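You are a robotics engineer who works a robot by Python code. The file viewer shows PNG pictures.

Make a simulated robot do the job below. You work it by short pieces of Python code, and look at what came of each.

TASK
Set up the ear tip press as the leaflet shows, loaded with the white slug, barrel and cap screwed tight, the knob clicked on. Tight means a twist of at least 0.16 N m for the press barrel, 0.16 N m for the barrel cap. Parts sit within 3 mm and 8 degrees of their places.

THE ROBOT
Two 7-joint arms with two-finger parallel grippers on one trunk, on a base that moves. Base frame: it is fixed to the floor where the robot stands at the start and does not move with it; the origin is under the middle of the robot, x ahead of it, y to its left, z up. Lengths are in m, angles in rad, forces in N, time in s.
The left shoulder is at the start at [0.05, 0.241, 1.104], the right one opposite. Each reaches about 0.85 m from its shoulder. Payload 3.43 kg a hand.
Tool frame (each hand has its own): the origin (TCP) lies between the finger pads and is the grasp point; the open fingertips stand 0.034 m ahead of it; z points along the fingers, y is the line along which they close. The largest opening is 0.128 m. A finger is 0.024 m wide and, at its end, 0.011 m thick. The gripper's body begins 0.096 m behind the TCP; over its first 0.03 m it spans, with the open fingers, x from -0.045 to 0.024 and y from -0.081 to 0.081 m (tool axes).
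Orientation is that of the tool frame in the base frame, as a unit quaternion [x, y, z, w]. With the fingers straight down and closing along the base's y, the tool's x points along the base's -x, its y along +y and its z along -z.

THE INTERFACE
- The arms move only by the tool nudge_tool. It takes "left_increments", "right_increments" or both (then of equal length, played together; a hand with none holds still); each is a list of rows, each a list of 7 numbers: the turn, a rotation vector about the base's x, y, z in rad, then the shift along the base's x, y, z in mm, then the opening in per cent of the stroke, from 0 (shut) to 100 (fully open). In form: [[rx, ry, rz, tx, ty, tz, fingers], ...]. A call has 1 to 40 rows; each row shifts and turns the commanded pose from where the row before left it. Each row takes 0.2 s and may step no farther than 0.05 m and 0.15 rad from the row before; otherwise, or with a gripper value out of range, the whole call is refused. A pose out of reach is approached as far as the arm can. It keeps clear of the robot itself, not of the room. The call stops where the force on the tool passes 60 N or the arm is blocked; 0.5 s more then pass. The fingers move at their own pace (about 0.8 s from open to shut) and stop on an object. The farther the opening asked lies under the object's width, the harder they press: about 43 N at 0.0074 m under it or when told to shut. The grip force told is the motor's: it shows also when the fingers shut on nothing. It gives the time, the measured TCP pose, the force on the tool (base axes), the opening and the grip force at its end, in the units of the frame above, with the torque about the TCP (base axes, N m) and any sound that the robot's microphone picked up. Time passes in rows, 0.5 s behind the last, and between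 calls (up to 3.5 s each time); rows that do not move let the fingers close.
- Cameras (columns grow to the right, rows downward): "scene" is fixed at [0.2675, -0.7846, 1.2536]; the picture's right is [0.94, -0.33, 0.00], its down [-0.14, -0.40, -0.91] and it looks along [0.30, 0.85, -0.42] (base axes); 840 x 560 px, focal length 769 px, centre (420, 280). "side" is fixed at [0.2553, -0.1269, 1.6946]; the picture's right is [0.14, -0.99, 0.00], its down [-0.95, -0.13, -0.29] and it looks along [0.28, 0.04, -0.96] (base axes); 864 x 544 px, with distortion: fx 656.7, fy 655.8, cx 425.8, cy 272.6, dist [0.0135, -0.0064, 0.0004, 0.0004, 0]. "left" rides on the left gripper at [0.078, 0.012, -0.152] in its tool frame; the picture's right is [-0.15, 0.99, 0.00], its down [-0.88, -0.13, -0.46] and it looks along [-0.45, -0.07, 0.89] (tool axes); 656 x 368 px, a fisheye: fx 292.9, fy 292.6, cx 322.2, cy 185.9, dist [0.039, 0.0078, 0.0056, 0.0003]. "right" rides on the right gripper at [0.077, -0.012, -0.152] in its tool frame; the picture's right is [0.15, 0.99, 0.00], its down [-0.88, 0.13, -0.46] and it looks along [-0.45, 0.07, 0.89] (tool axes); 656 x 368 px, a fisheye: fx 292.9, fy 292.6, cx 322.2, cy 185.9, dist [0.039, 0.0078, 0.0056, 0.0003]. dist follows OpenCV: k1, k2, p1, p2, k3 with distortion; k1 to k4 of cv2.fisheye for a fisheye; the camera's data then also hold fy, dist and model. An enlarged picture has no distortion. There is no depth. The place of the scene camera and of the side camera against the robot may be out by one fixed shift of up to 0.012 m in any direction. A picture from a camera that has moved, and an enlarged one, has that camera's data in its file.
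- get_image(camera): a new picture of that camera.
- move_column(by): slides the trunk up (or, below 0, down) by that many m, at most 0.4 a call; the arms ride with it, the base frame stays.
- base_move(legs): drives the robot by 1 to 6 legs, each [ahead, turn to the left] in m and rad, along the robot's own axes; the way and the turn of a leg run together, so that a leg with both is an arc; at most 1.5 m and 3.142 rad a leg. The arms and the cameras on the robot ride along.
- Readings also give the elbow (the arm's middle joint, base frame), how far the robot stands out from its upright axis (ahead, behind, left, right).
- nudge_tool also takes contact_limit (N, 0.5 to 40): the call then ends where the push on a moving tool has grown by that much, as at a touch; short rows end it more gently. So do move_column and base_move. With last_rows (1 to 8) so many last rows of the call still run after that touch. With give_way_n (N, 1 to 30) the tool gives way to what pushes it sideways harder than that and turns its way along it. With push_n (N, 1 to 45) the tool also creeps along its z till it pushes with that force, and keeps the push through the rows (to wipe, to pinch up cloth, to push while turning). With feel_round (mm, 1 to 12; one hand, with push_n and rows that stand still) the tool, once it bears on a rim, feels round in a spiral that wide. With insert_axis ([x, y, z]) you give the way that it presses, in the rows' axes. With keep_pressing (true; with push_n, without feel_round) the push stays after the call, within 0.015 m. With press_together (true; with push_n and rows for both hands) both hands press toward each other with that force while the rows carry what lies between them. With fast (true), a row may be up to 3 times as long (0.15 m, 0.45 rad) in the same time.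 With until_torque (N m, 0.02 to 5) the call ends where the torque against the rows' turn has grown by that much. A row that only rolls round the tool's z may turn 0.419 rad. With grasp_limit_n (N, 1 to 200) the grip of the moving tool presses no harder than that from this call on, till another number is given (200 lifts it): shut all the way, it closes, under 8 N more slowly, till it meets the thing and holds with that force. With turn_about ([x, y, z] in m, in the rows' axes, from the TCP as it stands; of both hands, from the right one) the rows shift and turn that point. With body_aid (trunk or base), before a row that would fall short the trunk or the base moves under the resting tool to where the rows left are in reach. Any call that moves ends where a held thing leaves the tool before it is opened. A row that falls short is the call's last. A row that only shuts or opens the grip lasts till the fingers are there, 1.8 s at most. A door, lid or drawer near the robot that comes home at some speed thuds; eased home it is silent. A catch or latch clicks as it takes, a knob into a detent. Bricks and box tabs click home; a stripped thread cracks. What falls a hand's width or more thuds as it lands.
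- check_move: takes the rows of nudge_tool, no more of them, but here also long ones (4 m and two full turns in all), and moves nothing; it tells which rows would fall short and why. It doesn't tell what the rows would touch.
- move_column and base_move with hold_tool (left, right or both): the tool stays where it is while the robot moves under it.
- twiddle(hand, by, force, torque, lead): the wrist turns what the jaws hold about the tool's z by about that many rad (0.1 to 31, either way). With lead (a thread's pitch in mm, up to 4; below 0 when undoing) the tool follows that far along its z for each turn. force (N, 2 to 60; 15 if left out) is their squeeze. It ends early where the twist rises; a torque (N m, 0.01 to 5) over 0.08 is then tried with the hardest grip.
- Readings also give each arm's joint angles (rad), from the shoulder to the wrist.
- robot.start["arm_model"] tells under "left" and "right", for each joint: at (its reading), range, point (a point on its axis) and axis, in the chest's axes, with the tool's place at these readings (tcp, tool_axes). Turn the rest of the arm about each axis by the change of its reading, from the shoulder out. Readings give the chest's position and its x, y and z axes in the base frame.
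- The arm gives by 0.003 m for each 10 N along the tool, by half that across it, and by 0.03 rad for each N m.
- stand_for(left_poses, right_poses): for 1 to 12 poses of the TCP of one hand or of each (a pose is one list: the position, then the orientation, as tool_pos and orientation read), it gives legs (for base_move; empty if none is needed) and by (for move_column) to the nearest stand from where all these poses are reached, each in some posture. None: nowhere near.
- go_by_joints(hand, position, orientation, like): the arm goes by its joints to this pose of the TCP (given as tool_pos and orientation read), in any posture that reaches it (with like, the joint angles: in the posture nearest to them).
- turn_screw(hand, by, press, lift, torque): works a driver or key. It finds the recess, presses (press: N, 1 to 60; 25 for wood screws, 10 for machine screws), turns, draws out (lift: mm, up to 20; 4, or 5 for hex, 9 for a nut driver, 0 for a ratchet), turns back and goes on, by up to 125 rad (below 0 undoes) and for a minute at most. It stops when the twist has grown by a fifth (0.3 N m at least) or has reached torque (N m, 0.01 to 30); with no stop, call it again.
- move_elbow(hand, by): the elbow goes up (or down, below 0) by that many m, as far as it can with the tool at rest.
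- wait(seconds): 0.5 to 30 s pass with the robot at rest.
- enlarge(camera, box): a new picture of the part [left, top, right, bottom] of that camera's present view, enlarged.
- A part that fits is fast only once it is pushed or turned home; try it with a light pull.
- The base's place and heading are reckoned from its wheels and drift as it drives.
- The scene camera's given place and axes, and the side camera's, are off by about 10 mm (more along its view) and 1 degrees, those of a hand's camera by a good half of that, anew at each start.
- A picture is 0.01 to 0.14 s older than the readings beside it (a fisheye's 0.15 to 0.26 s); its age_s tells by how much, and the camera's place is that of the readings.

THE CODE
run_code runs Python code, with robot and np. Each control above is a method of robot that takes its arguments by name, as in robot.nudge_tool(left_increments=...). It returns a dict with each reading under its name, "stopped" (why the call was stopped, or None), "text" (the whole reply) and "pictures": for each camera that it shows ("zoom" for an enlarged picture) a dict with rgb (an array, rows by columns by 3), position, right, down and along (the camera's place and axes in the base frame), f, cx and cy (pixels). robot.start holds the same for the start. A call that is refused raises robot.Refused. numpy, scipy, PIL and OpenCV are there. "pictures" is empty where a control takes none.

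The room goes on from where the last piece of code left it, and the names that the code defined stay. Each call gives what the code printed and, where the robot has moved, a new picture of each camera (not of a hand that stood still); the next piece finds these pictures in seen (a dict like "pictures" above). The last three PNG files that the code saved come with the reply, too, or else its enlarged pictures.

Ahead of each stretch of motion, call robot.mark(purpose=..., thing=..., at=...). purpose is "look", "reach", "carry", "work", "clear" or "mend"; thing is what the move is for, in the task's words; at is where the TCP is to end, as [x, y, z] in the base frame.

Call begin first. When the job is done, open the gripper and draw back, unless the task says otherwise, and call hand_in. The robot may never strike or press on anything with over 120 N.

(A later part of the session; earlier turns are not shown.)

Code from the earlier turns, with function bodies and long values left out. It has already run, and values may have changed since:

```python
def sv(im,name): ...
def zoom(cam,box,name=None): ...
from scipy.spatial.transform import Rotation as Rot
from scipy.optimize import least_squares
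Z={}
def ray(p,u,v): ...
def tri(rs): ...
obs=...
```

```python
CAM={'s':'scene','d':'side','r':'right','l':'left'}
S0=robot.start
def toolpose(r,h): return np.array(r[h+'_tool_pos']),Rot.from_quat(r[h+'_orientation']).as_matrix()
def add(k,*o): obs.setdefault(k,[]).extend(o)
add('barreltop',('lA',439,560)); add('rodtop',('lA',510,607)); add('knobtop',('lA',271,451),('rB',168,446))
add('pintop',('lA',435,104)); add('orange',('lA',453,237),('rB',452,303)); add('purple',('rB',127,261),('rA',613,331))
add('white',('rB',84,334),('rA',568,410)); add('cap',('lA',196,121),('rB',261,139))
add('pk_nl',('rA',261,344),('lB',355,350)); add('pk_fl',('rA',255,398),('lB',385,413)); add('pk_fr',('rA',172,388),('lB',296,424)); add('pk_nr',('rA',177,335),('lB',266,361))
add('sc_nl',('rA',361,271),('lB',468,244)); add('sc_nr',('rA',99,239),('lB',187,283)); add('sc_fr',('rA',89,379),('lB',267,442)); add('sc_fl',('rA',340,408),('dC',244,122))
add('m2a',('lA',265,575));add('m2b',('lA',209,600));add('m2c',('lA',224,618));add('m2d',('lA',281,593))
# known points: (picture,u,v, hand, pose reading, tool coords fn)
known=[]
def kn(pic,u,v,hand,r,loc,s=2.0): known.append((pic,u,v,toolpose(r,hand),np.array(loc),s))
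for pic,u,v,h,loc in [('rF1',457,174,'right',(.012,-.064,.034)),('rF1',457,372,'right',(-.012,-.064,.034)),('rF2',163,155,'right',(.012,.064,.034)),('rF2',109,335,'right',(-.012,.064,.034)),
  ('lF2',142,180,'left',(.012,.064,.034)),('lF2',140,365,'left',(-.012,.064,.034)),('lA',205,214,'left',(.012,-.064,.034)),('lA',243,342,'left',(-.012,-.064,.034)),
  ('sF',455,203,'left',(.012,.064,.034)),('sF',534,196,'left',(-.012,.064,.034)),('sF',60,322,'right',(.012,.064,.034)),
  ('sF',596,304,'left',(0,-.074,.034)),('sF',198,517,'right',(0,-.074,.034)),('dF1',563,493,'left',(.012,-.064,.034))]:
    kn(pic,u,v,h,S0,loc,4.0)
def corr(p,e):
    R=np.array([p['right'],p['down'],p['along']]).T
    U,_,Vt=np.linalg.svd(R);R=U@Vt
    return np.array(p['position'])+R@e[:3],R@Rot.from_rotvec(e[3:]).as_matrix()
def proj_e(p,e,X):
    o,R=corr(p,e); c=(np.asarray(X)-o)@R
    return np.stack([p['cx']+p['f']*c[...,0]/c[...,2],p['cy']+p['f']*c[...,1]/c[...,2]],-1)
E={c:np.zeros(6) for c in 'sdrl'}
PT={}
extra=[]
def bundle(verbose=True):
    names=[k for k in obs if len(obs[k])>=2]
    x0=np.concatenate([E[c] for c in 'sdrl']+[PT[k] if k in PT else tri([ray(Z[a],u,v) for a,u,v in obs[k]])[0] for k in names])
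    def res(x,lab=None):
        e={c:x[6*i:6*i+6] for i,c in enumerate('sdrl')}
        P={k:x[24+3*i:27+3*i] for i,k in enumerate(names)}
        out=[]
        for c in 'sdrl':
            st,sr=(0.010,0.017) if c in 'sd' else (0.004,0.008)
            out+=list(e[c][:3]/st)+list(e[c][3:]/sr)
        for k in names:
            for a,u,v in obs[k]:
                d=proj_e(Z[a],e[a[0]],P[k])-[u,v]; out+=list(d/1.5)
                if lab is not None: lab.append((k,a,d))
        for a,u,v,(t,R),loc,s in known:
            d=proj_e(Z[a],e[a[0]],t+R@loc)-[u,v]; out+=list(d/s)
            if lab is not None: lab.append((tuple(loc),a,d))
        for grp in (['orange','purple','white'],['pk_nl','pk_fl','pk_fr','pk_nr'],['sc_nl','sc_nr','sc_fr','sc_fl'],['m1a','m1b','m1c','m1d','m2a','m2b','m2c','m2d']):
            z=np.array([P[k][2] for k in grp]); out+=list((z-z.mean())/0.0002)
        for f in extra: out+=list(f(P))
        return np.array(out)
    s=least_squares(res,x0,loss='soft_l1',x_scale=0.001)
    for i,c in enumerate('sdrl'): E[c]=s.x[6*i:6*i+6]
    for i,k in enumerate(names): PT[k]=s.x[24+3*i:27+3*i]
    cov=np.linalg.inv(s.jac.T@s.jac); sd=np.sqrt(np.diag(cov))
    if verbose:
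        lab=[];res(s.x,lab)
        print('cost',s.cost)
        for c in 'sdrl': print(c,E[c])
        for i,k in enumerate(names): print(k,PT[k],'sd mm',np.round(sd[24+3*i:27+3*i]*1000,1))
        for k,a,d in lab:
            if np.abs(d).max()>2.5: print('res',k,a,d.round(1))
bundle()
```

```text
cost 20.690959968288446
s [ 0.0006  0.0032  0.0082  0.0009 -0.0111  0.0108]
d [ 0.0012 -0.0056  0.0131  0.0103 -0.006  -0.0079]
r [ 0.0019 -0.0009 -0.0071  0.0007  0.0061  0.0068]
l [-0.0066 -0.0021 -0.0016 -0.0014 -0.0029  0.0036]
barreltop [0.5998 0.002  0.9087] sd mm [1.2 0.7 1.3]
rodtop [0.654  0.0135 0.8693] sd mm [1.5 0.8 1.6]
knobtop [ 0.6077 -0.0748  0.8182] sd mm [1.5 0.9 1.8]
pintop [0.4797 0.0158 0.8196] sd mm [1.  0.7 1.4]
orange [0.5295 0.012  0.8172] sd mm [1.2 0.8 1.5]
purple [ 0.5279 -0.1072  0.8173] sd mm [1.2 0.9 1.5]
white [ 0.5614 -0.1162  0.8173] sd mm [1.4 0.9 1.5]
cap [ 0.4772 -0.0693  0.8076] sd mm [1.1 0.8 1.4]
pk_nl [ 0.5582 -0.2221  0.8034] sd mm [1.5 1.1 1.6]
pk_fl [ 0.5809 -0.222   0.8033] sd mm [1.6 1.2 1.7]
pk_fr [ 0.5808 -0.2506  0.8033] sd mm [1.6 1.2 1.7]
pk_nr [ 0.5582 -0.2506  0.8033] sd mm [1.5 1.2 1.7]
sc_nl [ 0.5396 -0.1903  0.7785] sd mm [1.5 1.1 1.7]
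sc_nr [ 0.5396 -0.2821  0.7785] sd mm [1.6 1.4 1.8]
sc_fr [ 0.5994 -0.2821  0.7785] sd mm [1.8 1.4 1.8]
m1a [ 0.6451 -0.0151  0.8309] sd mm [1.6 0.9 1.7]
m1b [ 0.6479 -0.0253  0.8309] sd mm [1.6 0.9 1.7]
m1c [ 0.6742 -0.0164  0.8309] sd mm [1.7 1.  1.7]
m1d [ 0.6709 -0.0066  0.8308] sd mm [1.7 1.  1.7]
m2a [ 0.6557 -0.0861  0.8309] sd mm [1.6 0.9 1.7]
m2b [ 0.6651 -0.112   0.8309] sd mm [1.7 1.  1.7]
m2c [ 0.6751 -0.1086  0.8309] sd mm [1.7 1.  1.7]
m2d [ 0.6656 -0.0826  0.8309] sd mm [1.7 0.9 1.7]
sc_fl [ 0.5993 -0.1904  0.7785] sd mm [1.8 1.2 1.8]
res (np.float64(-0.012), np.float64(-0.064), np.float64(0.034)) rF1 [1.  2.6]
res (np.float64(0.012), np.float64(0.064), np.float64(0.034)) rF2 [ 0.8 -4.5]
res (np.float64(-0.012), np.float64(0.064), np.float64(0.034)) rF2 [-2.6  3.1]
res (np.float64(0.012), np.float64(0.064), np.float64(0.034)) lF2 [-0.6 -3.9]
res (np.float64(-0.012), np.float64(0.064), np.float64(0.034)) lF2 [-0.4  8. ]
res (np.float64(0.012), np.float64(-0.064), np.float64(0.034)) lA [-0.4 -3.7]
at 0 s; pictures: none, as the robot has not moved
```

```python
def cray(a,u,v):
    p=Z[a];o,R=corr(p,E[a[0]]);d=R@np.array([(u-p['cx'])/p['f'],(v-p['cy'])/p['f'],1.]);return o,d/np.linalg.norm(d)
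def onz(a,u,v,z):
    o,d=cray(a,u,v);return o+d*(z-o[2])/d[2]
def pj(a,X): return proj_e(Z[a],E[a[0]],X)
def side_pt(a,u,v,c):
    # closest approach of ray with the vertical axis through c: radius, z
    o,d=cray(a,u,v); t=((np.array(c[:2])-o[:2])@d[:2])/(d[:2]@d[:2]); X=o+t*d
    return round(np.linalg.norm(X[:2]-c[:2])*1000,2),round(X[2],4)
def front_pt(a,u,v,c,r):
    o,d=cray(a,u,v); t=((np.array(c[:2])-o[:2])@d[:2])/(d[:2]@d[:2]); t-=r/np.linalg.norm(d[:2]); return round((o+t*d)[2],4)
def dia(a,u1,u2,v,c):
    return side_pt(a,u1,v,c),side_pt(a,u2,v,c)
B=PT['barreltop']
print('barrel thread',dia('sA',225,319,66,B),'tube',dia('sA',224,315,200,B),'nut',dia('sA',187,352,298,B),dia('sA',188,346,395,B))
print('bore',dia('sA',238,306,65,B))
print('thread bottom',front_pt('sA',272,111,B,.0125),'nut top',front_pt('sA',270,296,B,.012),'nut chamfer',front_pt('sA',270,337,B,.023),'bottom',front_pt('sA',268,431,B,.023))
c=PT['white'];print('white',dia('sB',659,751,335,c),front_pt('sB',703,461,c,.0075))
c=PT['pintop'];print('pin',dia('sB',81,146,130,c),dia('sB',98,124,100,c),front_pt('sB',115,219,c,.006),side_pt('sB',112,122,c))
c=PT['cap'];print('cap',dia('sB',124,315,332,c),dia('sB',196,242,332,c),front_pt('sB',222,451,c,.016))
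c=PT['knobtop'];print('knob',dia('sA',333,443,430,c),dia('sA',354,418,495,c),front_pt('sA',387,474,c,.0135),front_pt('sA',386,514,c,.008))
c=PT['rodtop'];print('rod',dia('sA',397,420,150,c),dia('sA',389,412,350,c),side_pt('sA',371,352,c),side_pt('sA',400,357,c))
PC=(PT['pk_nl']+PT['pk_fl']+PT['pk_fr']+PT['pk_nr'])/4;print('PC',PC)
print('thread',dia('sC',284,556,146,PC),'collar',dia('sC',233,601,208,PC),front_pt('sC',418,389,PC,.026),front_pt('sC',418,270,PC,.0195))
print('pocket floor',side_pt('sC',440,134,PT['pk_fl']), 'hole', side_pt('sC',417,190,PC),side_pt('sC',380,190,PC), side_pt('dC',428,244,PC))
print('m1 bottom',side_pt('sA',433,405,PT['m1b']),'m2 bottom',side_pt('sA',610,521,PT['m2b']))
for z in (0.7925,0.793): print(onz('dC',428,244,z),onz('dC',402,244,z),onz('dC',409,244,z))
print(onz('dA',92,57,0.795), onz('dC',218,66,0.777),onz('dC',657,126,0.777),onz('dC',171,410,0.777))
Z['sL']=zoom('scene',[660,135,800,230])
```

```text
barrel thread ((np.float64(14.61), np.float64(0.9085)), (np.float64(15.09), np.float64(0.9088))) tube ((np.float64(14.64), np.float64(0.8618)), (np.float64(14.73), np.float64(0.8623))) nut ((np.float64(26.59), np.float64(0.8265)), (np.float64(27.5), np.float64(0.8275))) ((np.float64(26.23), np.float64(0.7903)), (np.float64(26.4), np.float64(0.7914)))
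bore ((np.float64(10.49), np.float64(0.9088)), (np.float64(10.99), np.float64(0.9091)))
thread bottom 0.8984 nut top 0.8332 nut chamfer 0.824 bottom 0.7895
white ((np.float64(8.71), np.float64(0.8152)), (np.float64(9.09), np.float64(0.8158))) 0.7914
pin ((np.float64(6.68), np.float64(0.8103)), (np.float64(7.28), np.float64(0.8095))) ((np.float64(2.73), np.float64(0.8173)), (np.float64(2.83), np.float64(0.817))) 0.7913 (np.float64(0.05), np.float64(0.8118))
cap ((np.float64(18.79), np.float64(0.8087)), (np.float64(19.05), np.float64(0.807))) ((np.float64(4.55), np.float64(0.8078)), (np.float64(4.57), np.float64(0.8074))) 0.7899
knob ((np.float64(16.49), np.float64(0.8148)), (np.float64(17.19), np.float64(0.8164))) ((np.float64(9.46), np.float64(0.7918)), (np.float64(10.35), np.float64(0.7929))) 0.8075 0.7902
rod ((np.float64(3.41), np.float64(0.8663)), (np.float64(4.17), np.float64(0.8666))) ((np.float64(3.8), np.float64(0.7916)), (np.float64(4.03), np.float64(0.7919))) (np.float64(9.92), np.float64(0.7906)) (np.float64(0.03), np.float64(0.789))
PC [ 0.5695 -0.2363  0.8033]
thread ((np.float64(21.89), np.float64(0.801)), (np.float64(21.87), np.float64(0.8057))) collar ((np.float64(29.81), np.float64(0.7882)), (np.float64(29.78), np.float64(0.7948))) 0.7743 0.7928
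pocket floor (np.float64(0.26), np.float64(0.7926)) hole (np.float64(0.06), np.float64(0.7941)) (np.float64(5.94), np.float64(0.7934)) (np.float64(0.03), np.float64(0.7934))
m1 bottom (np.float64(0.02), np.float64(0.7912)) m2 bottom (np.float64(1.07), np.float64(0.7917))
[ 0.5699 -0.2364  0.7925] [ 0.5689 -0.2303  0.7925] [ 0.5692 -0.2319  0.7925]
[ 0.5697 -0.2363  0.793 ] [ 0.5688 -0.2302  0.793 ] [ 0.569  -0.2319  0.793 ]
[0.6871 0.0472 0.795 ] [ 0.6133 -0.1826  0.777 ] [ 0.6137 -0.2907  0.777 ] [ 0.5244 -0.1817  0.777 ]
at 0 s; pictures: 029_zoom.png
```

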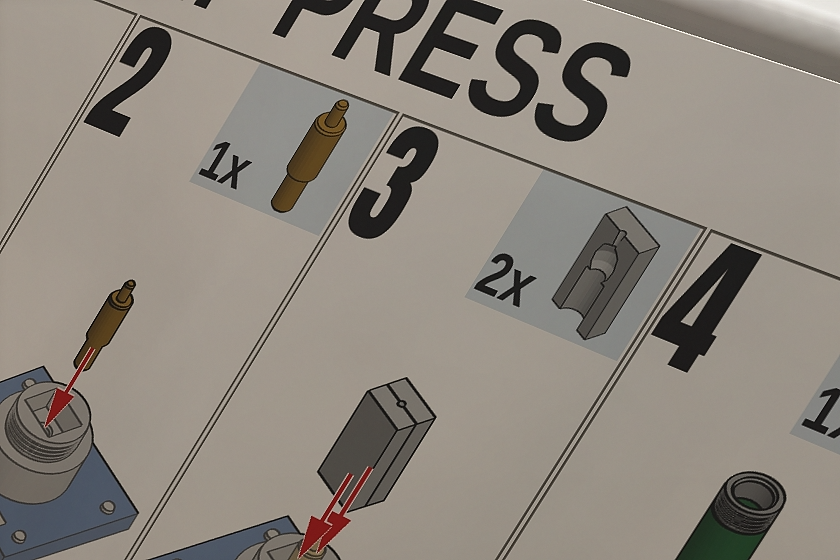

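```python
R0=Rot.from_quat([0,1,0,0])
def ori(yaw_deg): return Rot.from_euler('z',yaw_deg,degrees=True)*R0
def pose(p,yaw): return list(map(float,p))+list(map(float,ori(yaw).as_quat()))
poses=[pose([.4797,.0158,.836],0),pose([.5695,-.2363,.836],0),pose([.6595,-.0158,.845],-71),pose([.665,-.097,.845],20),pose([.6,.002,.85],0),pose([.654,.0135,.87],0),pose([.654,.0135,.97],0),pose([.5695,-.2363,1.03],0),pose([.477,-.069,.83],0)]
r=robot.stand_for(right_poses=poses);print(r['text'])
Z['s0']=dict(S0['pictures']['scene']); Z['d0']=dict(S0['pictures']['side'])
print('leaflet BL',tri([cray('s0',541,297),cray('d0',346,143)]),'BR',tri([cray('s0',750,485),cray('d0',620,177)]))
o,d=cray('s0',653,101); 
for y in (0.06,0.08,0.1): print(o+d*(y-o[1])/d[1])
print('table edge',onz('d0',200,322,0.769),onz('d0',530,372,0.769),onz('d0',636,200,0.769))
print('tree',tri([cray('s0',407,255),ray(S0['pictures']['left'],404,186)]))
print('wheel',onz('d0',280,493,0.15),onz('d0',420,515,0.15))
print(S0['text'])
```

```text
legs: [[0.0, 0.464], [0.1677, 0.0], [0.0, -0.464]]
by: 0.0
leaflet BL (array([0.7339, 0.0714, 0.7738]), [np.float64(0.002665904262129206), np.float64(0.002665904262129141)]) BR (array([ 0.7332, -0.3487,  0.7772]), [np.float64(0.0010324578516322026), np.float64(0.0010324578516320902)])
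[0.8757 0.06   1.0354]
[0.8901 0.08   1.0304]
[0.9045 0.1    1.0253]
table edge [0.4228 0.2262 0.769 ] [ 0.422  -0.2464  0.769 ] [ 0.7041 -0.3775  0.769 ]
tree (array([0.5827, 0.1871, 0.8169]), [np.float64(0.00253064340540838), np.float64(0.002530643405408522)])
wheel [0.179  0.1924 0.15  ] [ 0.1803 -0.1213  0.15  ]
time_s: 0.0
left_tool_pos: [0.4336, 0.0771, 1.0799]
left_orientation: [-0.001, 1.0, 0.0, 0.0]
left_force: [-0.2, -0.2, 0.1]
left_moment: [0.04, -0.02, -0.01]
left_gripper_width: 0.1281
left_grip_force: 0.1
left_joint angles: [1.993, 0.386, -1.456, 1.527, -1.178, 1.848, -1.922]
left_elbow: [0.3164, 0.3387, 1.2278]
right_tool_pos: [0.305, -0.2142, 1.1271]
right_orientation: [0.0, 1.0, 0.0, 0.001]
right_force: [-1.1, 0.1, 0.1]
right_moment: [-0.02, 0.03, 0.0]
right_gripper_width: 0.1281
right_grip_force: 0.0
right_joint angles: [-0.124, 2.447, 0.749, 1.998, -0.583, 1.566, -2.307]
right_elbow: [0.0934, -0.4273, 1.3471]
trunk travel left (down, up): [-0.275, 0.126]
robot x, y, heading: [-0.0037, 0.0002, -0.002]
stands out: [0.479, 0.28, 0.402, 0.501]
chest position: [0.0002, -0.0005, 1.1043]
chest axes: [[1.0, 0.0, 0.0], [0.0, 1.0, 0.0], [0.0, 0.0, 1.0]]
at 0 s; pictures: scene, side
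```

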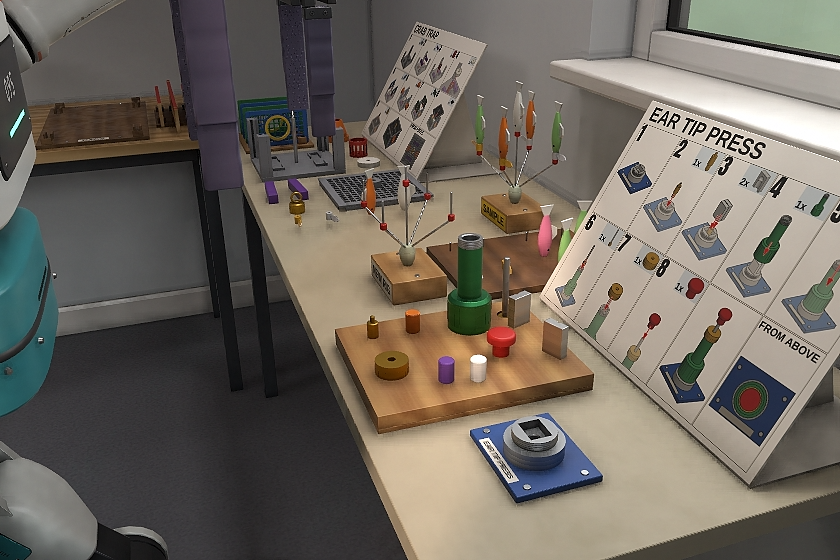

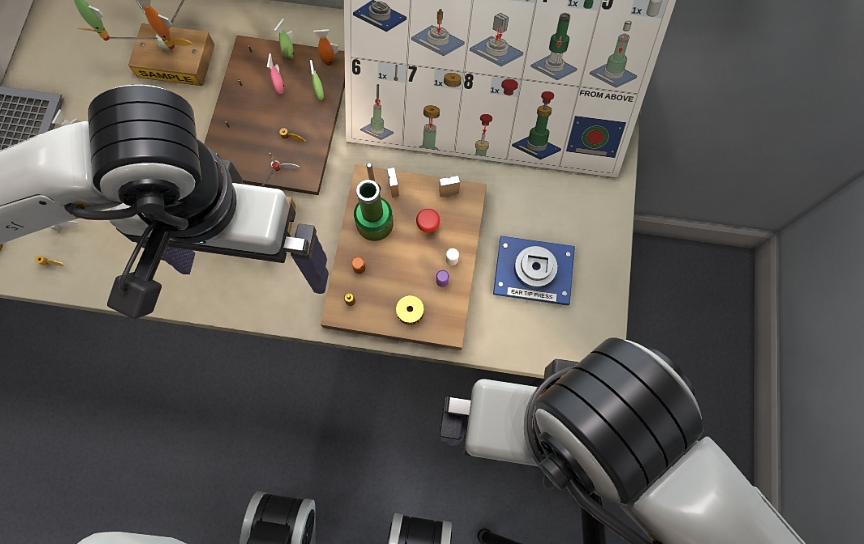

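```python
def rows_between(p0,R0_,p1,R1_,g):
    return list((R1_*R0_.inv()).as_rotvec())+list((np.array(p1)-np.array(p0))*1000)+[g]
def chk(seq,shift,hand='right',r=None):
    r=r or S0
    p=np.array(r[hand+'_tool_pos']);R=Rot.from_quat(r[hand+'_orientation']);rows=[]
    for q,y in seq:
        q=np.array(q)-shift;rows.append([float(v) for v in rows_between(p,R,q,ori(y),50)]);p=q;R=ori(y)
    return robot.check_move(**{hand+'_increments':rows})
seq=[([.4797,.0158,.9],0),([.4797,.0158,.836],0),([.4797,.0158,.88],0),([.5695,-.2363,.88],0),([.5695,-.2363,.836],0),([.6595,-.0158,.97],-71),([.6595,-.0158,.845],-71),([.5695,-.2363,.9],0),([.665,-.097,.845],20),([.6,.002,.85],0),([.654,.0135,.87],0),([.654,.0135,.97],0),([.5695,-.2363,1.03],0),([.477,-.069,.83],0)]
for d in (0.12,0.15,0.18):
    print(d,chk(seq,np.array([d,0,0]))['text'])
print(chk([([.33,.33,1.08],0)],np.zeros(3),'left')['text'])
```

```text
0.12 right hand would fall short: row 1, 2, 3, 4, 6, 7, 8, 9, 10, 11, 12, 13, 14 (row 1: joint 2 at its end (1 is at the shoulder); short by 0.162 m and 0.0 rad; another posture of the arm reaches the last pose; with body_aid the robot looks for a place from which the rows are in reach)
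0.15 right hand would fall short: row 1, 2, 3, 4, 6, 7, 8, 9, 10, 11, 12, 13, 14 (row 1: joint 2 at its end (1 is at the shoulder); short by 0.157 m and 0.0 rad; another posture of the arm reaches the last pose; with body_aid the robot looks for a place from which the rows are in reach)
0.18 right hand would fall short: row 1, 2, 3, 4, 6, 7, 8, 9, 10, 11, 12, 13, 14 (row 1: joint 2 at its end (1 is at the shoulder); short by 0.154 m and 0.0 rad; another posture of the arm reaches the last pose; with body_aid the robot looks for a place from which the rows are in reach)
every row is in reach
at 0 s; pictures: scene, side
```

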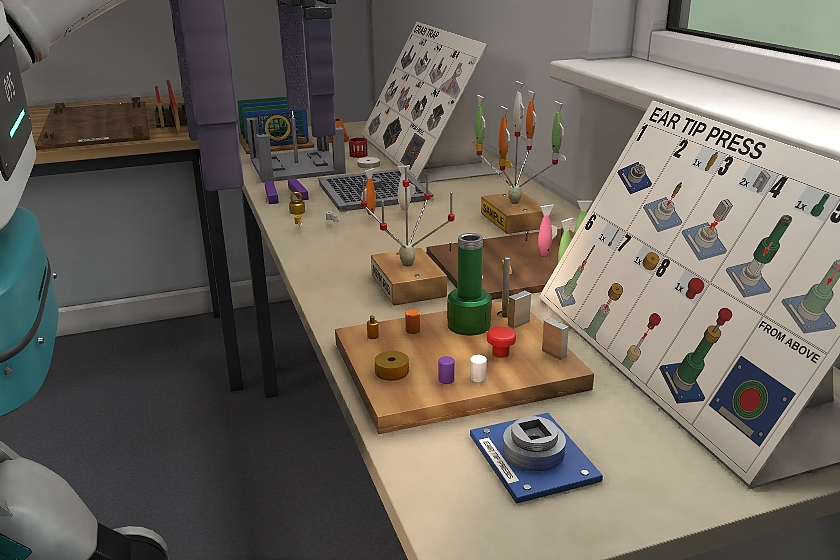

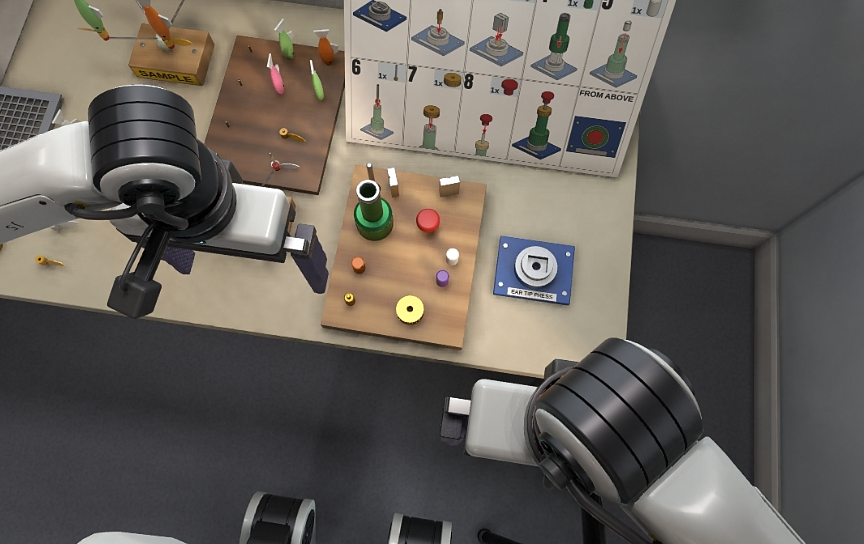

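```python
AM=S0['arm_model']
def fk(h,q,all_=False):
    m=AM[h];R=np.eye(3);t=np.zeros(3);pts=[]
    for i in range(7):
        a=np.array(m['axis'][i]);a=a/np.linalg.norm(a);p=np.array(m['point'][i])
        pts.append(R@p+t)
        Ri=Rot.from_rotvec(a*(q[i]-m['at'][i])).as_matrix()
        t=R@(p-Ri@p)+t;R=R@Ri
    P=R@np.array(m['tcp'])+t;T=R@np.array(m['tool_axes']).T
    return (P,T,pts) if all_ else (P,T)
def ik(h,P,Rm,q0,chest,w=0.003):
    lim=np.array(AM[h]['range'])
    def f(q):
        p,T=fk(h,q)
        return np.r_[(p+chest-P)*10,Rot.from_matrix(T@Rm.T).as_rotvec(),w*(q-q0)]
    s=least_squares(f,np.clip(q0,lim[:,0]+1e-3,lim[:,1]-1e-3),bounds=(lim[:,0],lim[:,1]))
    return s.x,np.linalg.norm(f(s.x)[:6])
chest=np.array([0.15,0,1.104])
rng=np.random.default_rng(0);lim=np.array(AM['right']['range'])
sols=[]
for i in range(60):
    q,e=ik('right',np.array([.4797,.0158,.92]),ori(0).as_matrix(),rng.uniform(lim[:,0],lim[:,1]),chest)
    if e<2e-3: sols.append(q)
sols.sort(key=lambda q:(np.sign(q[5]),q[0]))
for q in sols: print(q.round(2),(fk('right',q,True)[2][3]+chest).round(3))
```

```text
[ 1.31  0.11 -1.16  1.92  1.44 -2.01  1.72] [ 0.502 -0.257  1.032]
[ 1.31  0.11 -1.16  1.92  1.44 -2.01  1.72] [ 0.502 -0.257  1.032]
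[ 1.31  0.11 -1.16  1.92  1.44 -2.01  1.72] [ 0.502 -0.257  1.032]
[ 1.31  0.11 -1.16  1.92  1.44 -2.01  1.72] [ 0.502 -0.257  1.032]
[ 1.31  0.11 -1.16  1.92  1.44 -2.01  1.72] [ 0.502 -0.257  1.032]
[ 1.31  0.11 -1.16  1.92  1.44 -2.01  1.72] [ 0.502 -0.257  1.032]
[ 1.31  0.11 -1.16  1.92  1.44 -2.01  1.72] [ 0.502 -0.257  1.032]
[ 1.37  0.13 -1.22  1.92  1.48 -1.94  1.73] [ 0.505 -0.264  1.048]
[ 1.38  0.14 -1.22  1.92  1.49 -1.93  1.73] [ 0.505 -0.265  1.051]
[ 1.67  0.2  -1.49  1.92  1.69 -1.63  1.73] [ 0.506 -0.283  1.135]
[ 1.77  0.2  -1.58  1.92  1.76 -1.53  1.71] [ 0.502 -0.284  1.164]
[ 1.81  0.2  -1.62  1.92  1.79 -1.49  1.7 ] [ 0.499 -0.284  1.175]
[ 1.85  0.2  -1.66  1.92  1.82 -1.45  1.69] [ 0.496 -0.283  1.188]
[ 1.91  0.19 -1.71  1.92  1.86 -1.39  1.68] [ 0.492 -0.281  1.203]
[ 2.38  0.01 -2.14  1.92  2.34 -0.94  1.39] [ 0.421 -0.228  1.322]
[ 2.51 -0.08 -2.25  1.92  2.54 -0.84  1.24] [ 0.392 -0.201  1.345]
[ 1.31  0.11 -1.16  1.92 -1.7   2.01 -1.42] [ 0.502 -0.257  1.032]
[ 1.34  0.12 -1.19  1.92 -1.68  1.97 -1.41] [ 0.503 -0.261  1.04 ]
[ 1.44  0.16 -1.28  1.92 -1.6   1.86 -1.41] [ 0.507 -0.271  1.07 ]
[ 1.6   0.19 -1.43  1.92 -1.49  1.7  -1.41] [ 0.508 -0.281  1.115]
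[ 1.67  0.2  -1.49  1.92 -1.45  1.63 -1.42] [ 0.506 -0.283  1.135]
[ 1.85  0.2  -1.66  1.92 -1.32  1.45 -1.45] [ 0.497 -0.283  1.186]
[ 2.    0.17 -1.8   1.92 -1.21  1.3  -1.5 ] [ 0.482 -0.276  1.229]
[ 2.09  0.15 -1.88  1.92 -1.14  1.22 -1.53] [ 0.472 -0.269  1.252]
[ 2.59 -0.15 -2.32  1.92 -0.44  0.78 -2.03] [ 0.372 -0.182  1.356]
at 0 s; pictures: none, as the robot has not moved
```

```python
print('wall',onz('d0',757,400,0.0),onz('d0',778,400,0.1),onz('d0',700,232,0.0))
chest=np.array([0.14,0,1.104])
q=np.array([1.9,0.2,-1.7,1.92,-1.3,1.42,-1.45])
for P,y in seq:
    q,e=ik('right',np.array(P),ori(y).as_matrix(),q,chest)
    print(P,y,q.round(2),round(e,4),(fk('right',q,True)[2][3]+chest).round(3))
qa=np.array(S0['right_joint angles'])
qb,e=ik('right',np.array([.4797,.0,.98]),ori(0).as_matrix(),np.array([1.9,0.2,-1.7,1.92,-1.3,1.42,-1.45]),chest)
print(qb)
for t in np.linspace(0,1,11):
    P,T,pts=fk('right',qa+(qb-qa)*t,True);print(round(t,1),(P+chest).round(3),T[:,2].round(2),(pts[3]+chest).round(3),(pts[5]+chest).round(3))
```

```text
wall [ 0.5697 -0.9213  0.    ] [ 0.559  -0.9233  0.1   ] [ 1.0046 -0.7663  0.    ]
[0.4797, 0.0158, 0.9] 0 [ 1.85  0.19 -1.73  1.9  -1.34  1.39 -1.48] 0.0 [ 0.487 -0.28   1.187]
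[0.4797, 0.0158, 0.836] 0 [ 1.75  0.16 -1.84  1.9  -1.47  1.29 -1.45] 0.0 [ 0.495 -0.273  1.154]
[0.4797, 0.0158, 0.88] 0 [ 1.82  0.18 -1.76  1.9  -1.38  1.36 -1.47] 0.0 [ 0.49  -0.279  1.176]
[0.5695, -0.2363, 0.88] 0 [ 1.85  0.91 -1.87  1.93 -1.44  1.44 -2.15] 0.0 [ 0.389 -0.474  1.154]
[0.5695, -0.2363, 0.836] 0 [ 1.76  0.9  -1.92  1.93 -1.52  1.35 -2.14] 0.0 [ 0.395 -0.472  1.137]
[0.6595, -0.0158, 0.97] -71 [ 1.92  0.12 -1.8   1.17 -1.18  1.54 -0.9 ] 0.0 [ 0.483 -0.259  1.207]
[0.6595, -0.0158, 0.845] -71 [ 1.73  0.12 -1.91  1.23 -1.3   1.33 -0.85] 0.0 [ 0.497 -0.26   1.148]
[0.5695, -0.2363, 0.9] 0 [ 1.9   0.91 -1.88  1.93 -1.39  1.46 -2.16] 0.0 [ 0.387 -0.473  1.165]
[0.665, -0.097, 0.845] 20 [ 1.7   0.36 -1.84  1.37 -1.41  1.38 -2.51] 0.0 [ 0.485 -0.332  1.136]
[0.6, 0.002, 0.85] 0 [ 1.73  0.17 -1.83  1.48 -1.39  1.35 -1.87] 0.0 [ 0.496 -0.273  1.148]
[0.654, 0.0135, 0.87] 0 [ 1.72  0.06 -1.8   1.18 -1.35  1.42 -2.06] 0.0 [ 0.498 -0.24   1.145]
[0.654, 0.0135, 0.97] 0 [ 1.87  0.05 -1.71  1.11 -1.25  1.59 -2.09] 0.0 [ 0.488 -0.237  1.193]
[0.5695, -0.2363, 1.03] 0 [ 2.05  0.86 -1.66  1.79 -1.21  1.76 -2.19] 0.0 [ 0.384 -0.464  1.201]
[0.477, -0.069, 0.83] 0 [ 1.66  0.47 -1.79  2.11 -1.6   1.38 -1.51] 0.0 [ 0.475 -0.364  1.124]
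[ 1.9725  0.2561 -1.6031  1.8752 -1.1787  1.5234 -1.5384]
0.0 [ 0.445 -0.214  1.127] [ 0. -0. -1.] [ 0.235 -0.429  1.347] [ 0.445 -0.214  1.363]
0.1 [ 0.456 -0.274  1.139] [ 0.1   0.17 -0.98] [ 0.191 -0.481  1.302] [ 0.432 -0.314  1.37 ]
0.2 [ 0.463 -0.316  1.129] [ 0.18  0.34 -0.92] [ 0.169 -0.52   1.24 ] [ 0.421 -0.397  1.347]
0.3 [ 0.475 -0.328  1.106] [ 0.2   0.51 -0.84] [ 0.174 -0.544  1.173] [ 0.428 -0.448  1.304]
0.4 [ 0.494 -0.308  1.08 ] [ 0.17  0.64 -0.75] [ 0.207 -0.551  1.114] [ 0.455 -0.459  1.257]
0.5 [ 0.513 -0.259  1.061] [ 0.07  0.72 -0.69] [ 0.261 -0.542  1.073] [ 0.496 -0.43   1.223]
0.6 [ 0.523 -0.191  1.052] [-0.05  0.73 -0.68] [ 0.326 -0.517  1.058] [ 0.535 -0.364  1.211]
0.7 [ 0.517 -0.118  1.045] [-0.16  0.66 -0.73] [ 0.389 -0.477  1.071] [ 0.556 -0.274  1.217]
0.8 [ 0.5   -0.055  1.032] [-0.21  0.5  -0.84] [ 0.44  -0.426  1.108] [ 0.55  -0.174  1.229]
0.9 [ 0.482 -0.013  1.008] [-0.16  0.27 -0.95] [ 0.469 -0.366  1.162] [ 0.521 -0.078  1.232]
1.0 [0.48 0.   0.98] [ 0.  0. -1.] [ 0.471 -0.3    1.223] [0.48  0.    1.216]
at 0 s; pictures: none, as the robot has not moved
```

```python
LOG=[]
cur={'left':(np.array(S0['left_tool_pos']),R0),'right':(np.array(S0['right_tool_pos']),R0)}
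def show(r,h='right'):
    R=Rot.from_quat(r[h+'_orientation'])*R0.inv()
    print('t',r['time_s'],'stop:',r['stopped'],'| pos',np.array(r[h+'_tool_pos']),'rot deg',R.as_euler('xyz',degrees=True).round(2),'F',r[h+'_force'],'M',r[h+'_moment'],'w',r[h+'_gripper_width'],'g',r[h+'_grip_force'],'q7',r[h+'_joint angles'][6])
    known_keys=('time_s','left_','right_','trunk','robot x','stands','chest','at ')
    for l in r['text'].split('\n'):
        if not l.startswith(known_keys): print('   >',l)
robot.mark(purpose='clear',thing='left hand, out of the way of the press parts',at=[0.36,0.36,1.08])
n=10;s=np.diff(0.5-0.5*np.cos(np.linspace(0,np.pi,n+1)))
d=(np.array([0.36,0.36,1.08])-cur['left'][0])*1000
r=robot.nudge_tool(left_increments=[[0,0,0]+[float(v) for v in d*k]+[100] for k in s]);show(r,'left')
robot.mark(purpose='reach',thing='core pin',at=[0.475,0.005,0.98])
r=robot.base_move(legs=[[0.14,0.0]]);show(r);print(r['robot x, y, heading'],r['chest position'])
if r['stopped'] is None:
    r=robot.go_by_joints(hand='right',position=[0.475,0.005,0.98],orientation=[0,1,0,0],like=[float(v) for v in qb]);show(r);print(r['text'])
```

```text
t 2.4 stop: None | pos [0.3608 0.3611 1.081 ] rot deg [-0.23  0.    0.11] F [0.1, -0.5, 1.0] M [0.01, -0.03, 0.0] w 0.1281 g 0.0 q7 -2.41
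   > left joints allow a turn about the tool's z of: [0.524, -5.411]
t 7.0 stop: stopped in leg 1: the robot was blocked (the scanner: something stands in the base's way); the commanded pose is now the measured one | pos [ 0.3872 -0.2147  1.1248] rot deg [ 0.   -0.11  0.  ] F [-0.8, 0.5, 0.1] M [-0.03, 0.02, 0.0] w 0.1281 g 0.1 q7 -2.307
   > stops so far: 1
   > stopped in leg 1: the robot was blocked (the scanner: something stands in the base's way); the commanded pose is now the measured one
[0.0834, -0.0018, 0.003] [0.0821, 0.0002, 1.1031]
at 7 s; pictures: scene, right, left, side
```

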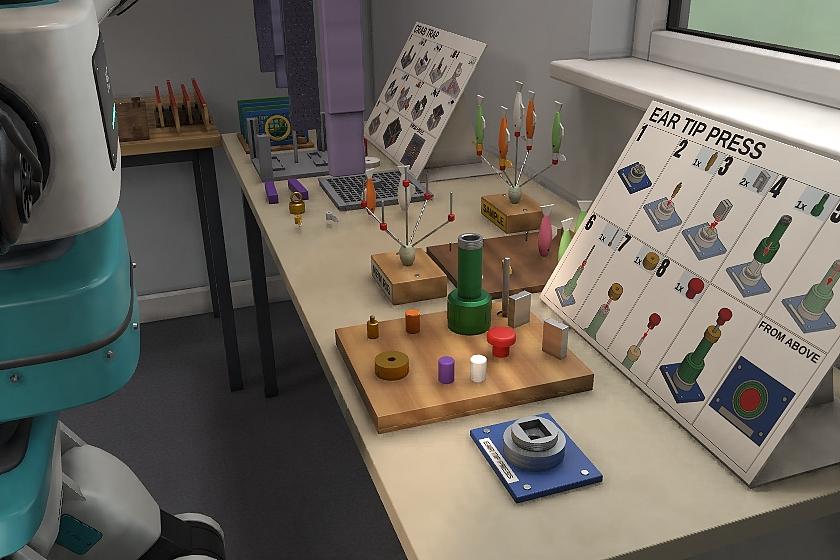

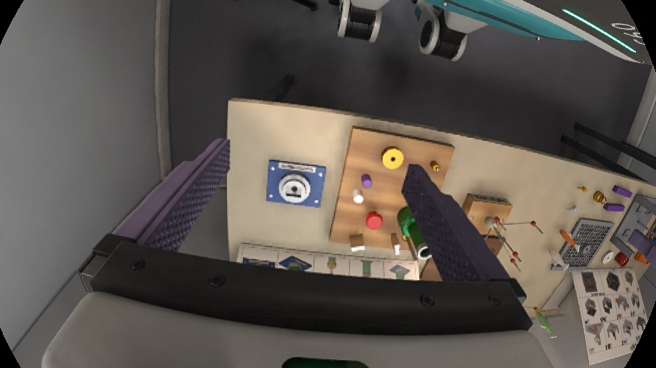

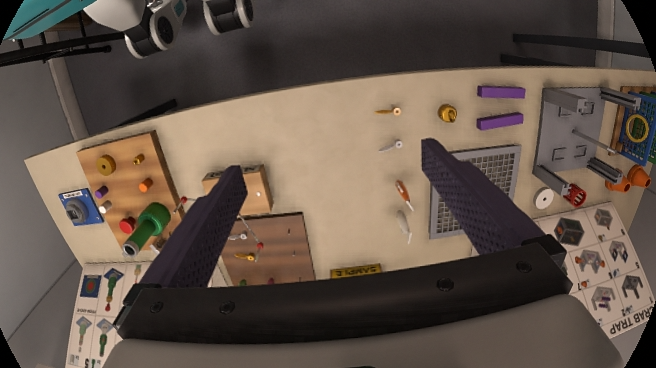

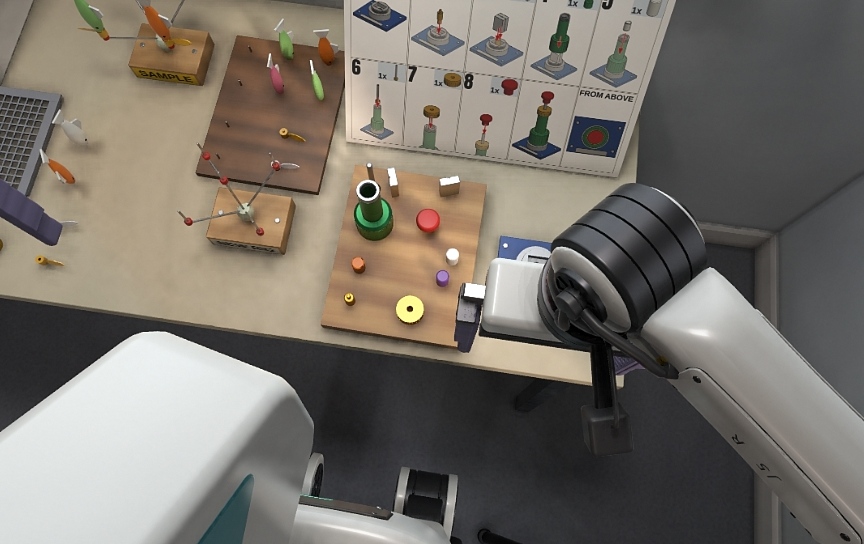

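```python
R1=r
chest=np.array(r['chest position'])
q=np.array([1.9,0.2,-1.7,1.92,-1.3,1.42,-1.45])
for P,y in seq:
    q,e=ik('right',np.array(P),ori(y).as_matrix(),q,chest)
    print(P,y,q.round(2),round(e,4),(fk('right',q,True)[2][3]+chest).round(3))
print(robot.stand_for(right_poses=poses)['text'])
qb,e=ik('right',np.array([.475,.005,.98]),ori(0).as_matrix(),np.array([1.9,0.2,-1.7,1.92,-1.3,1.42,-1.45]),chest);print(qb,e)
Z['r1A']=zoom('right',[255,135,365,230],'a.png'); Z['r1B']=zoom('right',[335,140,455,265],'b.png'); Z['s1F']=zoom('scene',[240,60,400,190],'c.png')
```

```text
[0.4797, 0.0158, 0.9] 0 [ 1.83  0.18 -1.75  1.7  -1.34  1.42 -1.67] 0.0 [ 0.431 -0.278  1.177]
[0.4797, 0.0158, 0.836] 0 [ 1.72  0.16 -1.83  1.7  -1.45  1.32 -1.65] 0.0 [ 0.438 -0.273  1.145]
[0.4797, 0.0158, 0.88] 0 [ 1.79  0.18 -1.77  1.7  -1.37  1.39 -1.66] 0.0 [ 0.434 -0.277  1.167]
[0.5695, -0.2363, 0.88] 0 [ 1.81  0.79 -1.85  1.68 -1.42  1.44 -2.29] 0.0 [ 0.359 -0.448  1.151]
[0.5695, -0.2363, 0.836] 0 [ 1.73  0.78 -1.89  1.67 -1.48  1.36 -2.28] 0.0 [ 0.363 -0.446  1.134]
[0.6595, -0.0158, 0.97] -71 [ 1.85 -0.04 -1.78  0.75 -1.22  1.63 -1.14] 0.0 [ 0.431 -0.209  1.183]
[0.6595, -0.0158, 0.845] -71 [ 1.65 -0.01 -1.86  0.83 -1.31  1.41 -1.09] 0.0 [ 0.441 -0.218  1.123]
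[0.5695, -0.2363, 0.9] 0 [ 1.83  0.79 -1.82  1.67 -1.4   1.49 -2.29] 0.0 [ 0.357 -0.448  1.157]
[0.665, -0.097, 0.845] 20 [ 1.64  0.22 -1.79  1.02 -1.41  1.43 -2.72] 0.0 [ 0.438 -0.291  1.119]
[0.6, 0.002, 0.85] 0 [ 1.67  0.09 -1.8   1.19 -1.39  1.41 -2.07] 0.0 [ 0.441 -0.25   1.131]
[0.654, 0.0135, 0.87] 0 [ 1.66 -0.08 -1.77  0.77 -1.36  1.49 -2.31] 0.0 [ 0.439 -0.195  1.126]
[0.654, 0.0135, 0.97] 0 [ 1.81 -0.12 -1.7   0.66 -1.3   1.66 -2.36] 0.0 [ 0.429 -0.183  1.173]
[0.5695, -0.2363, 1.03] 0 [ 1.99  0.74 -1.66  1.54 -1.27  1.77 -2.33] 0.0 [ 0.354 -0.435  1.2  ]
[0.477, -0.069, 0.83] 0 [ 1.65  0.45 -1.77  1.9  -1.56  1.39 -1.7 ] 0.0 [ 0.419 -0.359  1.121]
legs: [[0.0, 0.785], [0.1061, 0.0], [0.0, -0.785]]
by: 0.0
[ 1.9415  0.2234 -1.6298  1.6806 -1.2089  1.557  -1.6978] 5.593612513096417e-06
at 7 s; pictures: scene, side, a.png, b.png, c.png
```

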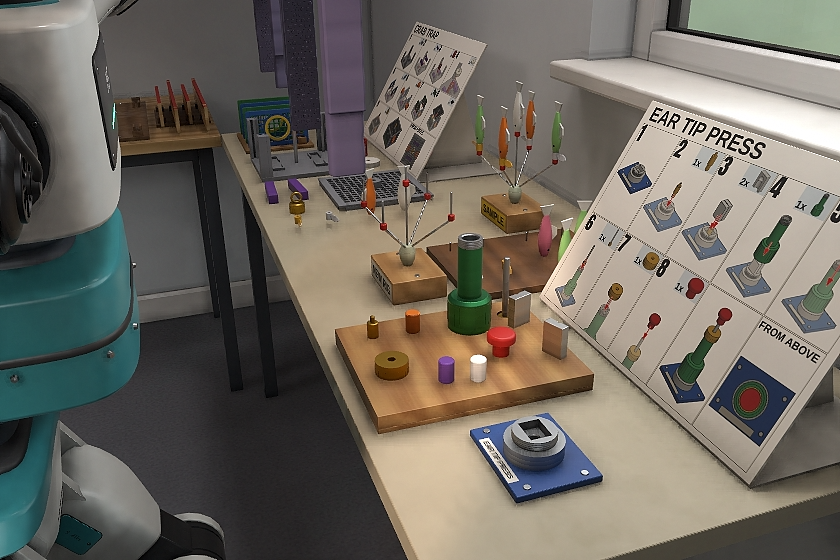

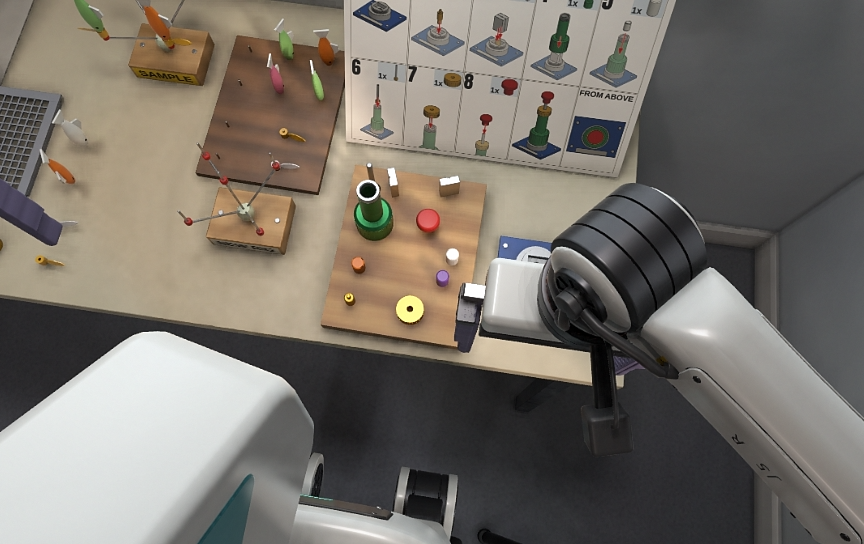

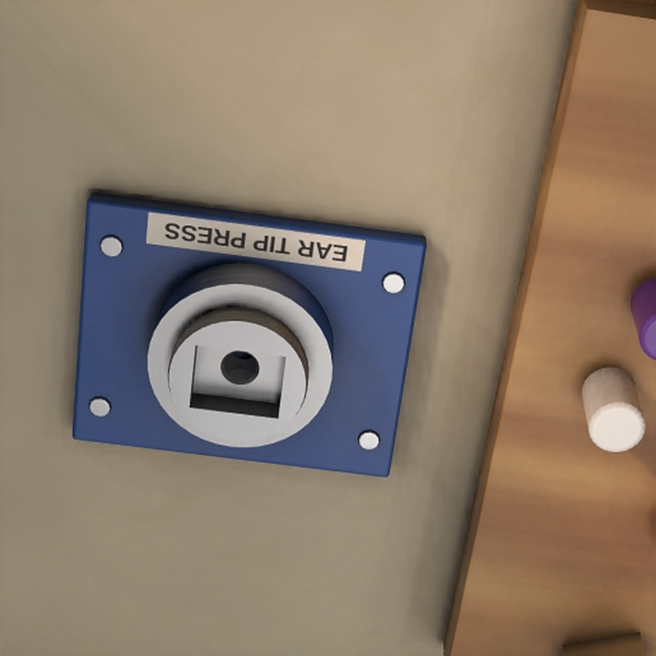

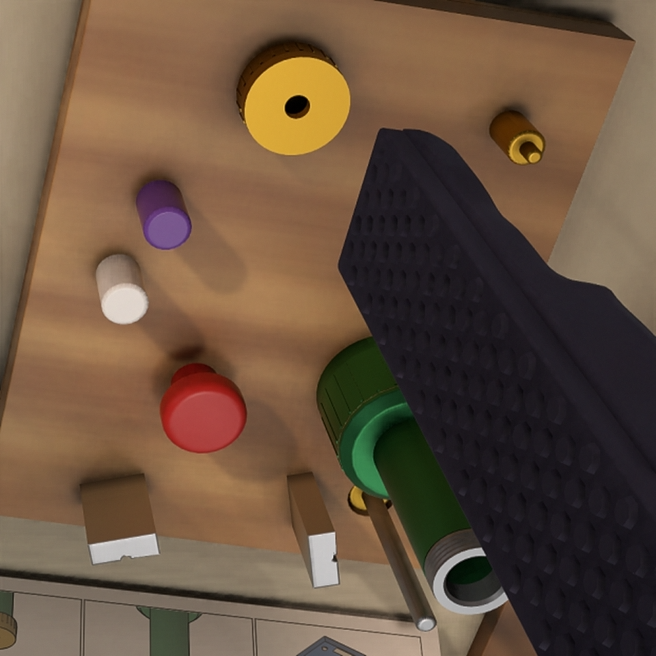

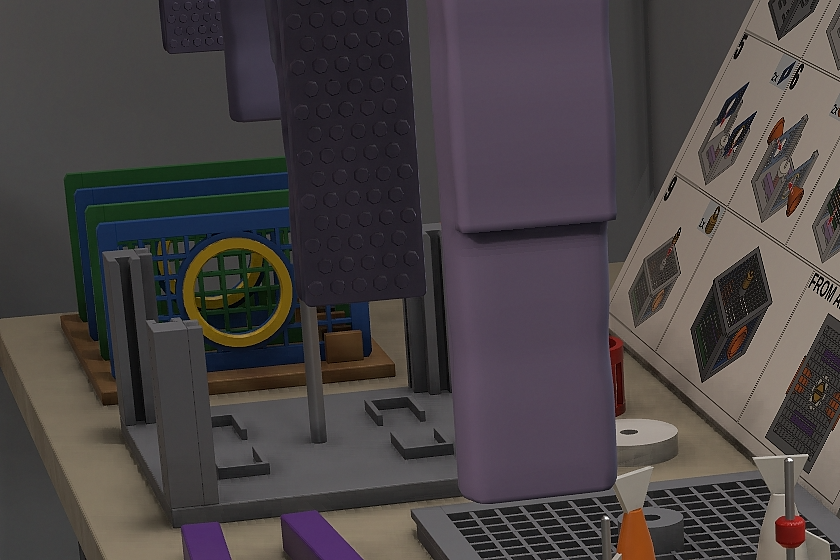

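```python
tgt=np.array([.478,.012,.94])
qb,e=ik('right',tgt,ori(0).as_matrix(),np.array([1.9,0.2,-1.7,1.92,-1.3,1.42,-1.45]),chest)
robot.mark(purpose='reach',thing='core pin',at=tgt.tolist())
r=robot.go_by_joints(hand='right',position=tgt.tolist(),orientation=[0,1,0,0],like=[float(v) for v in qb]);show(r);print(r['text'])
R2=r
print(chk(seq,np.zeros(3),r=r)['text'])
```

```text
Traceback (most recent call last):
  File "code17", line 5, in <module>
    r=robot.go_by_joints(hand='right',position=tgt.tolist(),orientation=[0,1,0,0],like=[float(v) for v in qb]);show(r);print(r['text'])
Refused: it found no way there; nothing moved
at 7 s; pictures: scene, side
```

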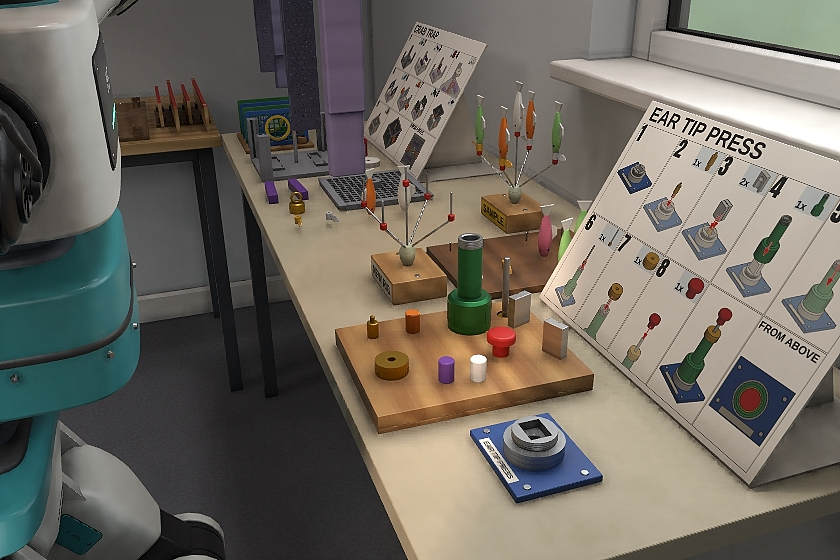

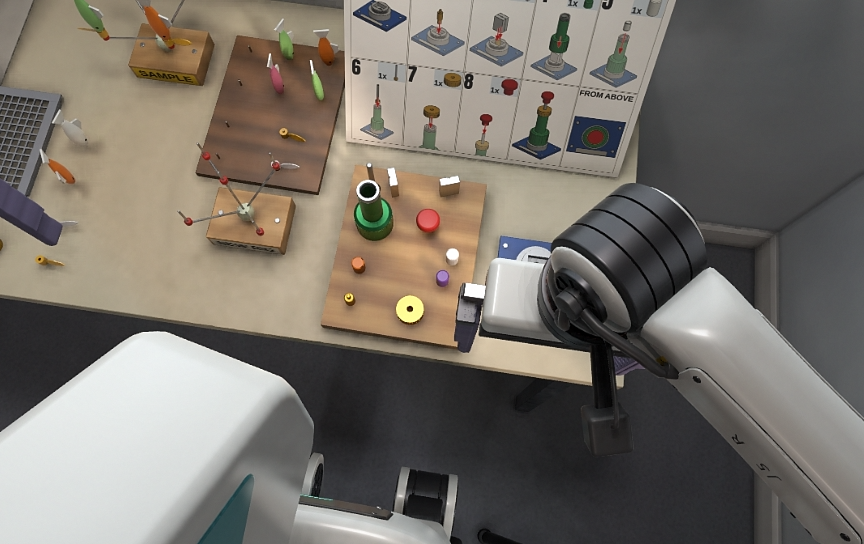

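```python
qa=np.array(R1['right_joint angles']);pa=np.array(R1['right_tool_pos'])
def dev(tgt,qb):
    m=0;zl=9
    for t in np.linspace(0,1,21):
        P,T=fk('right',qa+(qb-qa)*t);P=P+chest;d=tgt-pa;s=np.clip((P-pa)@d/(d@d),0,1);m=max(m,np.linalg.norm(P-pa-s*d));zl=min(zl,P[2])
    return round(m,3),round(zl,3)
print(dev(tgt,qb))
done=False
for tgt in ([.475,.005,.98],[.47,-.02,1.02],[.46,-.08,1.05],[.45,-.15,1.08]):
    tgt=np.array(tgt)
    qb,e=ik('right',tgt,ori(0).as_matrix(),np.array([1.9,0.2,-1.7,1.92,-1.3,1.42,-1.45]),chest)
    print(tgt,qb.round(2),dev(tgt,qb))
    robot.mark(purpose='reach',thing='core pin',at=tgt.tolist())
    try:
        r=robot.go_by_joints(hand='right',position=tgt.tolist(),orientation=[0,1,0,0],like=[float(v) for v in qb]);done=True;break
    except robot.Refused as ex: print('refused',ex)
if done:
    show(r);print(r['text']);R2=r
    print(chk(seq,np.zeros(3),r=r)['text'])
```

```text
(np.float64(0.146), np.float64(0.94))
[0.475 0.005 0.98 ] [ 1.94  0.22 -1.63  1.68 -1.21  1.56 -1.7 ] (np.float64(0.138), np.float64(0.98))
refused it found no way there; nothing moved
[ 0.47 -0.02  1.02] [ 2.    0.3  -1.58  1.7  -1.15  1.63 -1.72] (np.float64(0.132), np.float64(1.02))
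refused it found no way there; nothing moved
[ 0.46 -0.08  1.05] [ 2.05  0.48 -1.54  1.81 -1.09  1.71 -1.77] (np.float64(0.127), np.float64(1.05))
refused it found no way there; nothing moved
[ 0.45 -0.15  1.08] [ 2.1   0.68 -1.5   1.88 -1.04  1.82 -1.87] (np.float64(0.13), np.float64(1.078))
refused it found no way there; nothing moved
at 7 s; pictures: scene, side
```

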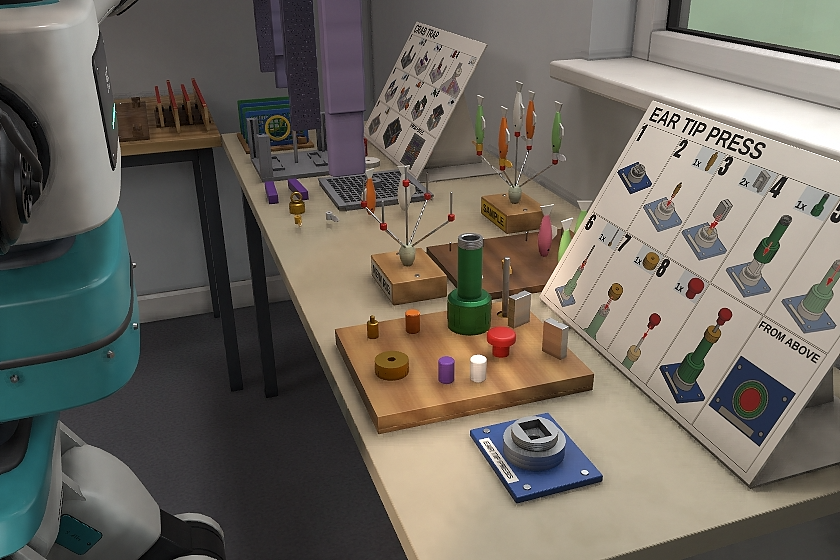

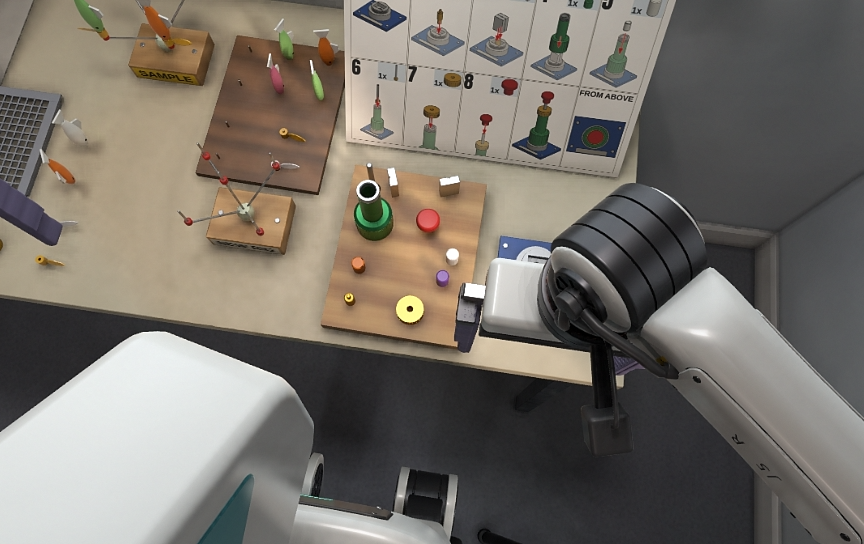

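```python
done=False
for tgt in ([.478,.012,.95],[.475,.005,1.0]):
    robot.mark(purpose='reach',thing='core pin',at=tgt)
    try:
        r=robot.go_by_joints(hand='right',position=tgt,orientation=[0,1,0,0]);done=True;break
    except robot.Refused as ex: print('refused',ex)
if done:
    show(r);print(r['text']);R2=r
    print(chk(seq,np.zeros(3),r=r)['text'])
```

```text
refused it found no way there; nothing moved
refused it found no way there; nothing moved
at 7 s; pictures: scene, side
```

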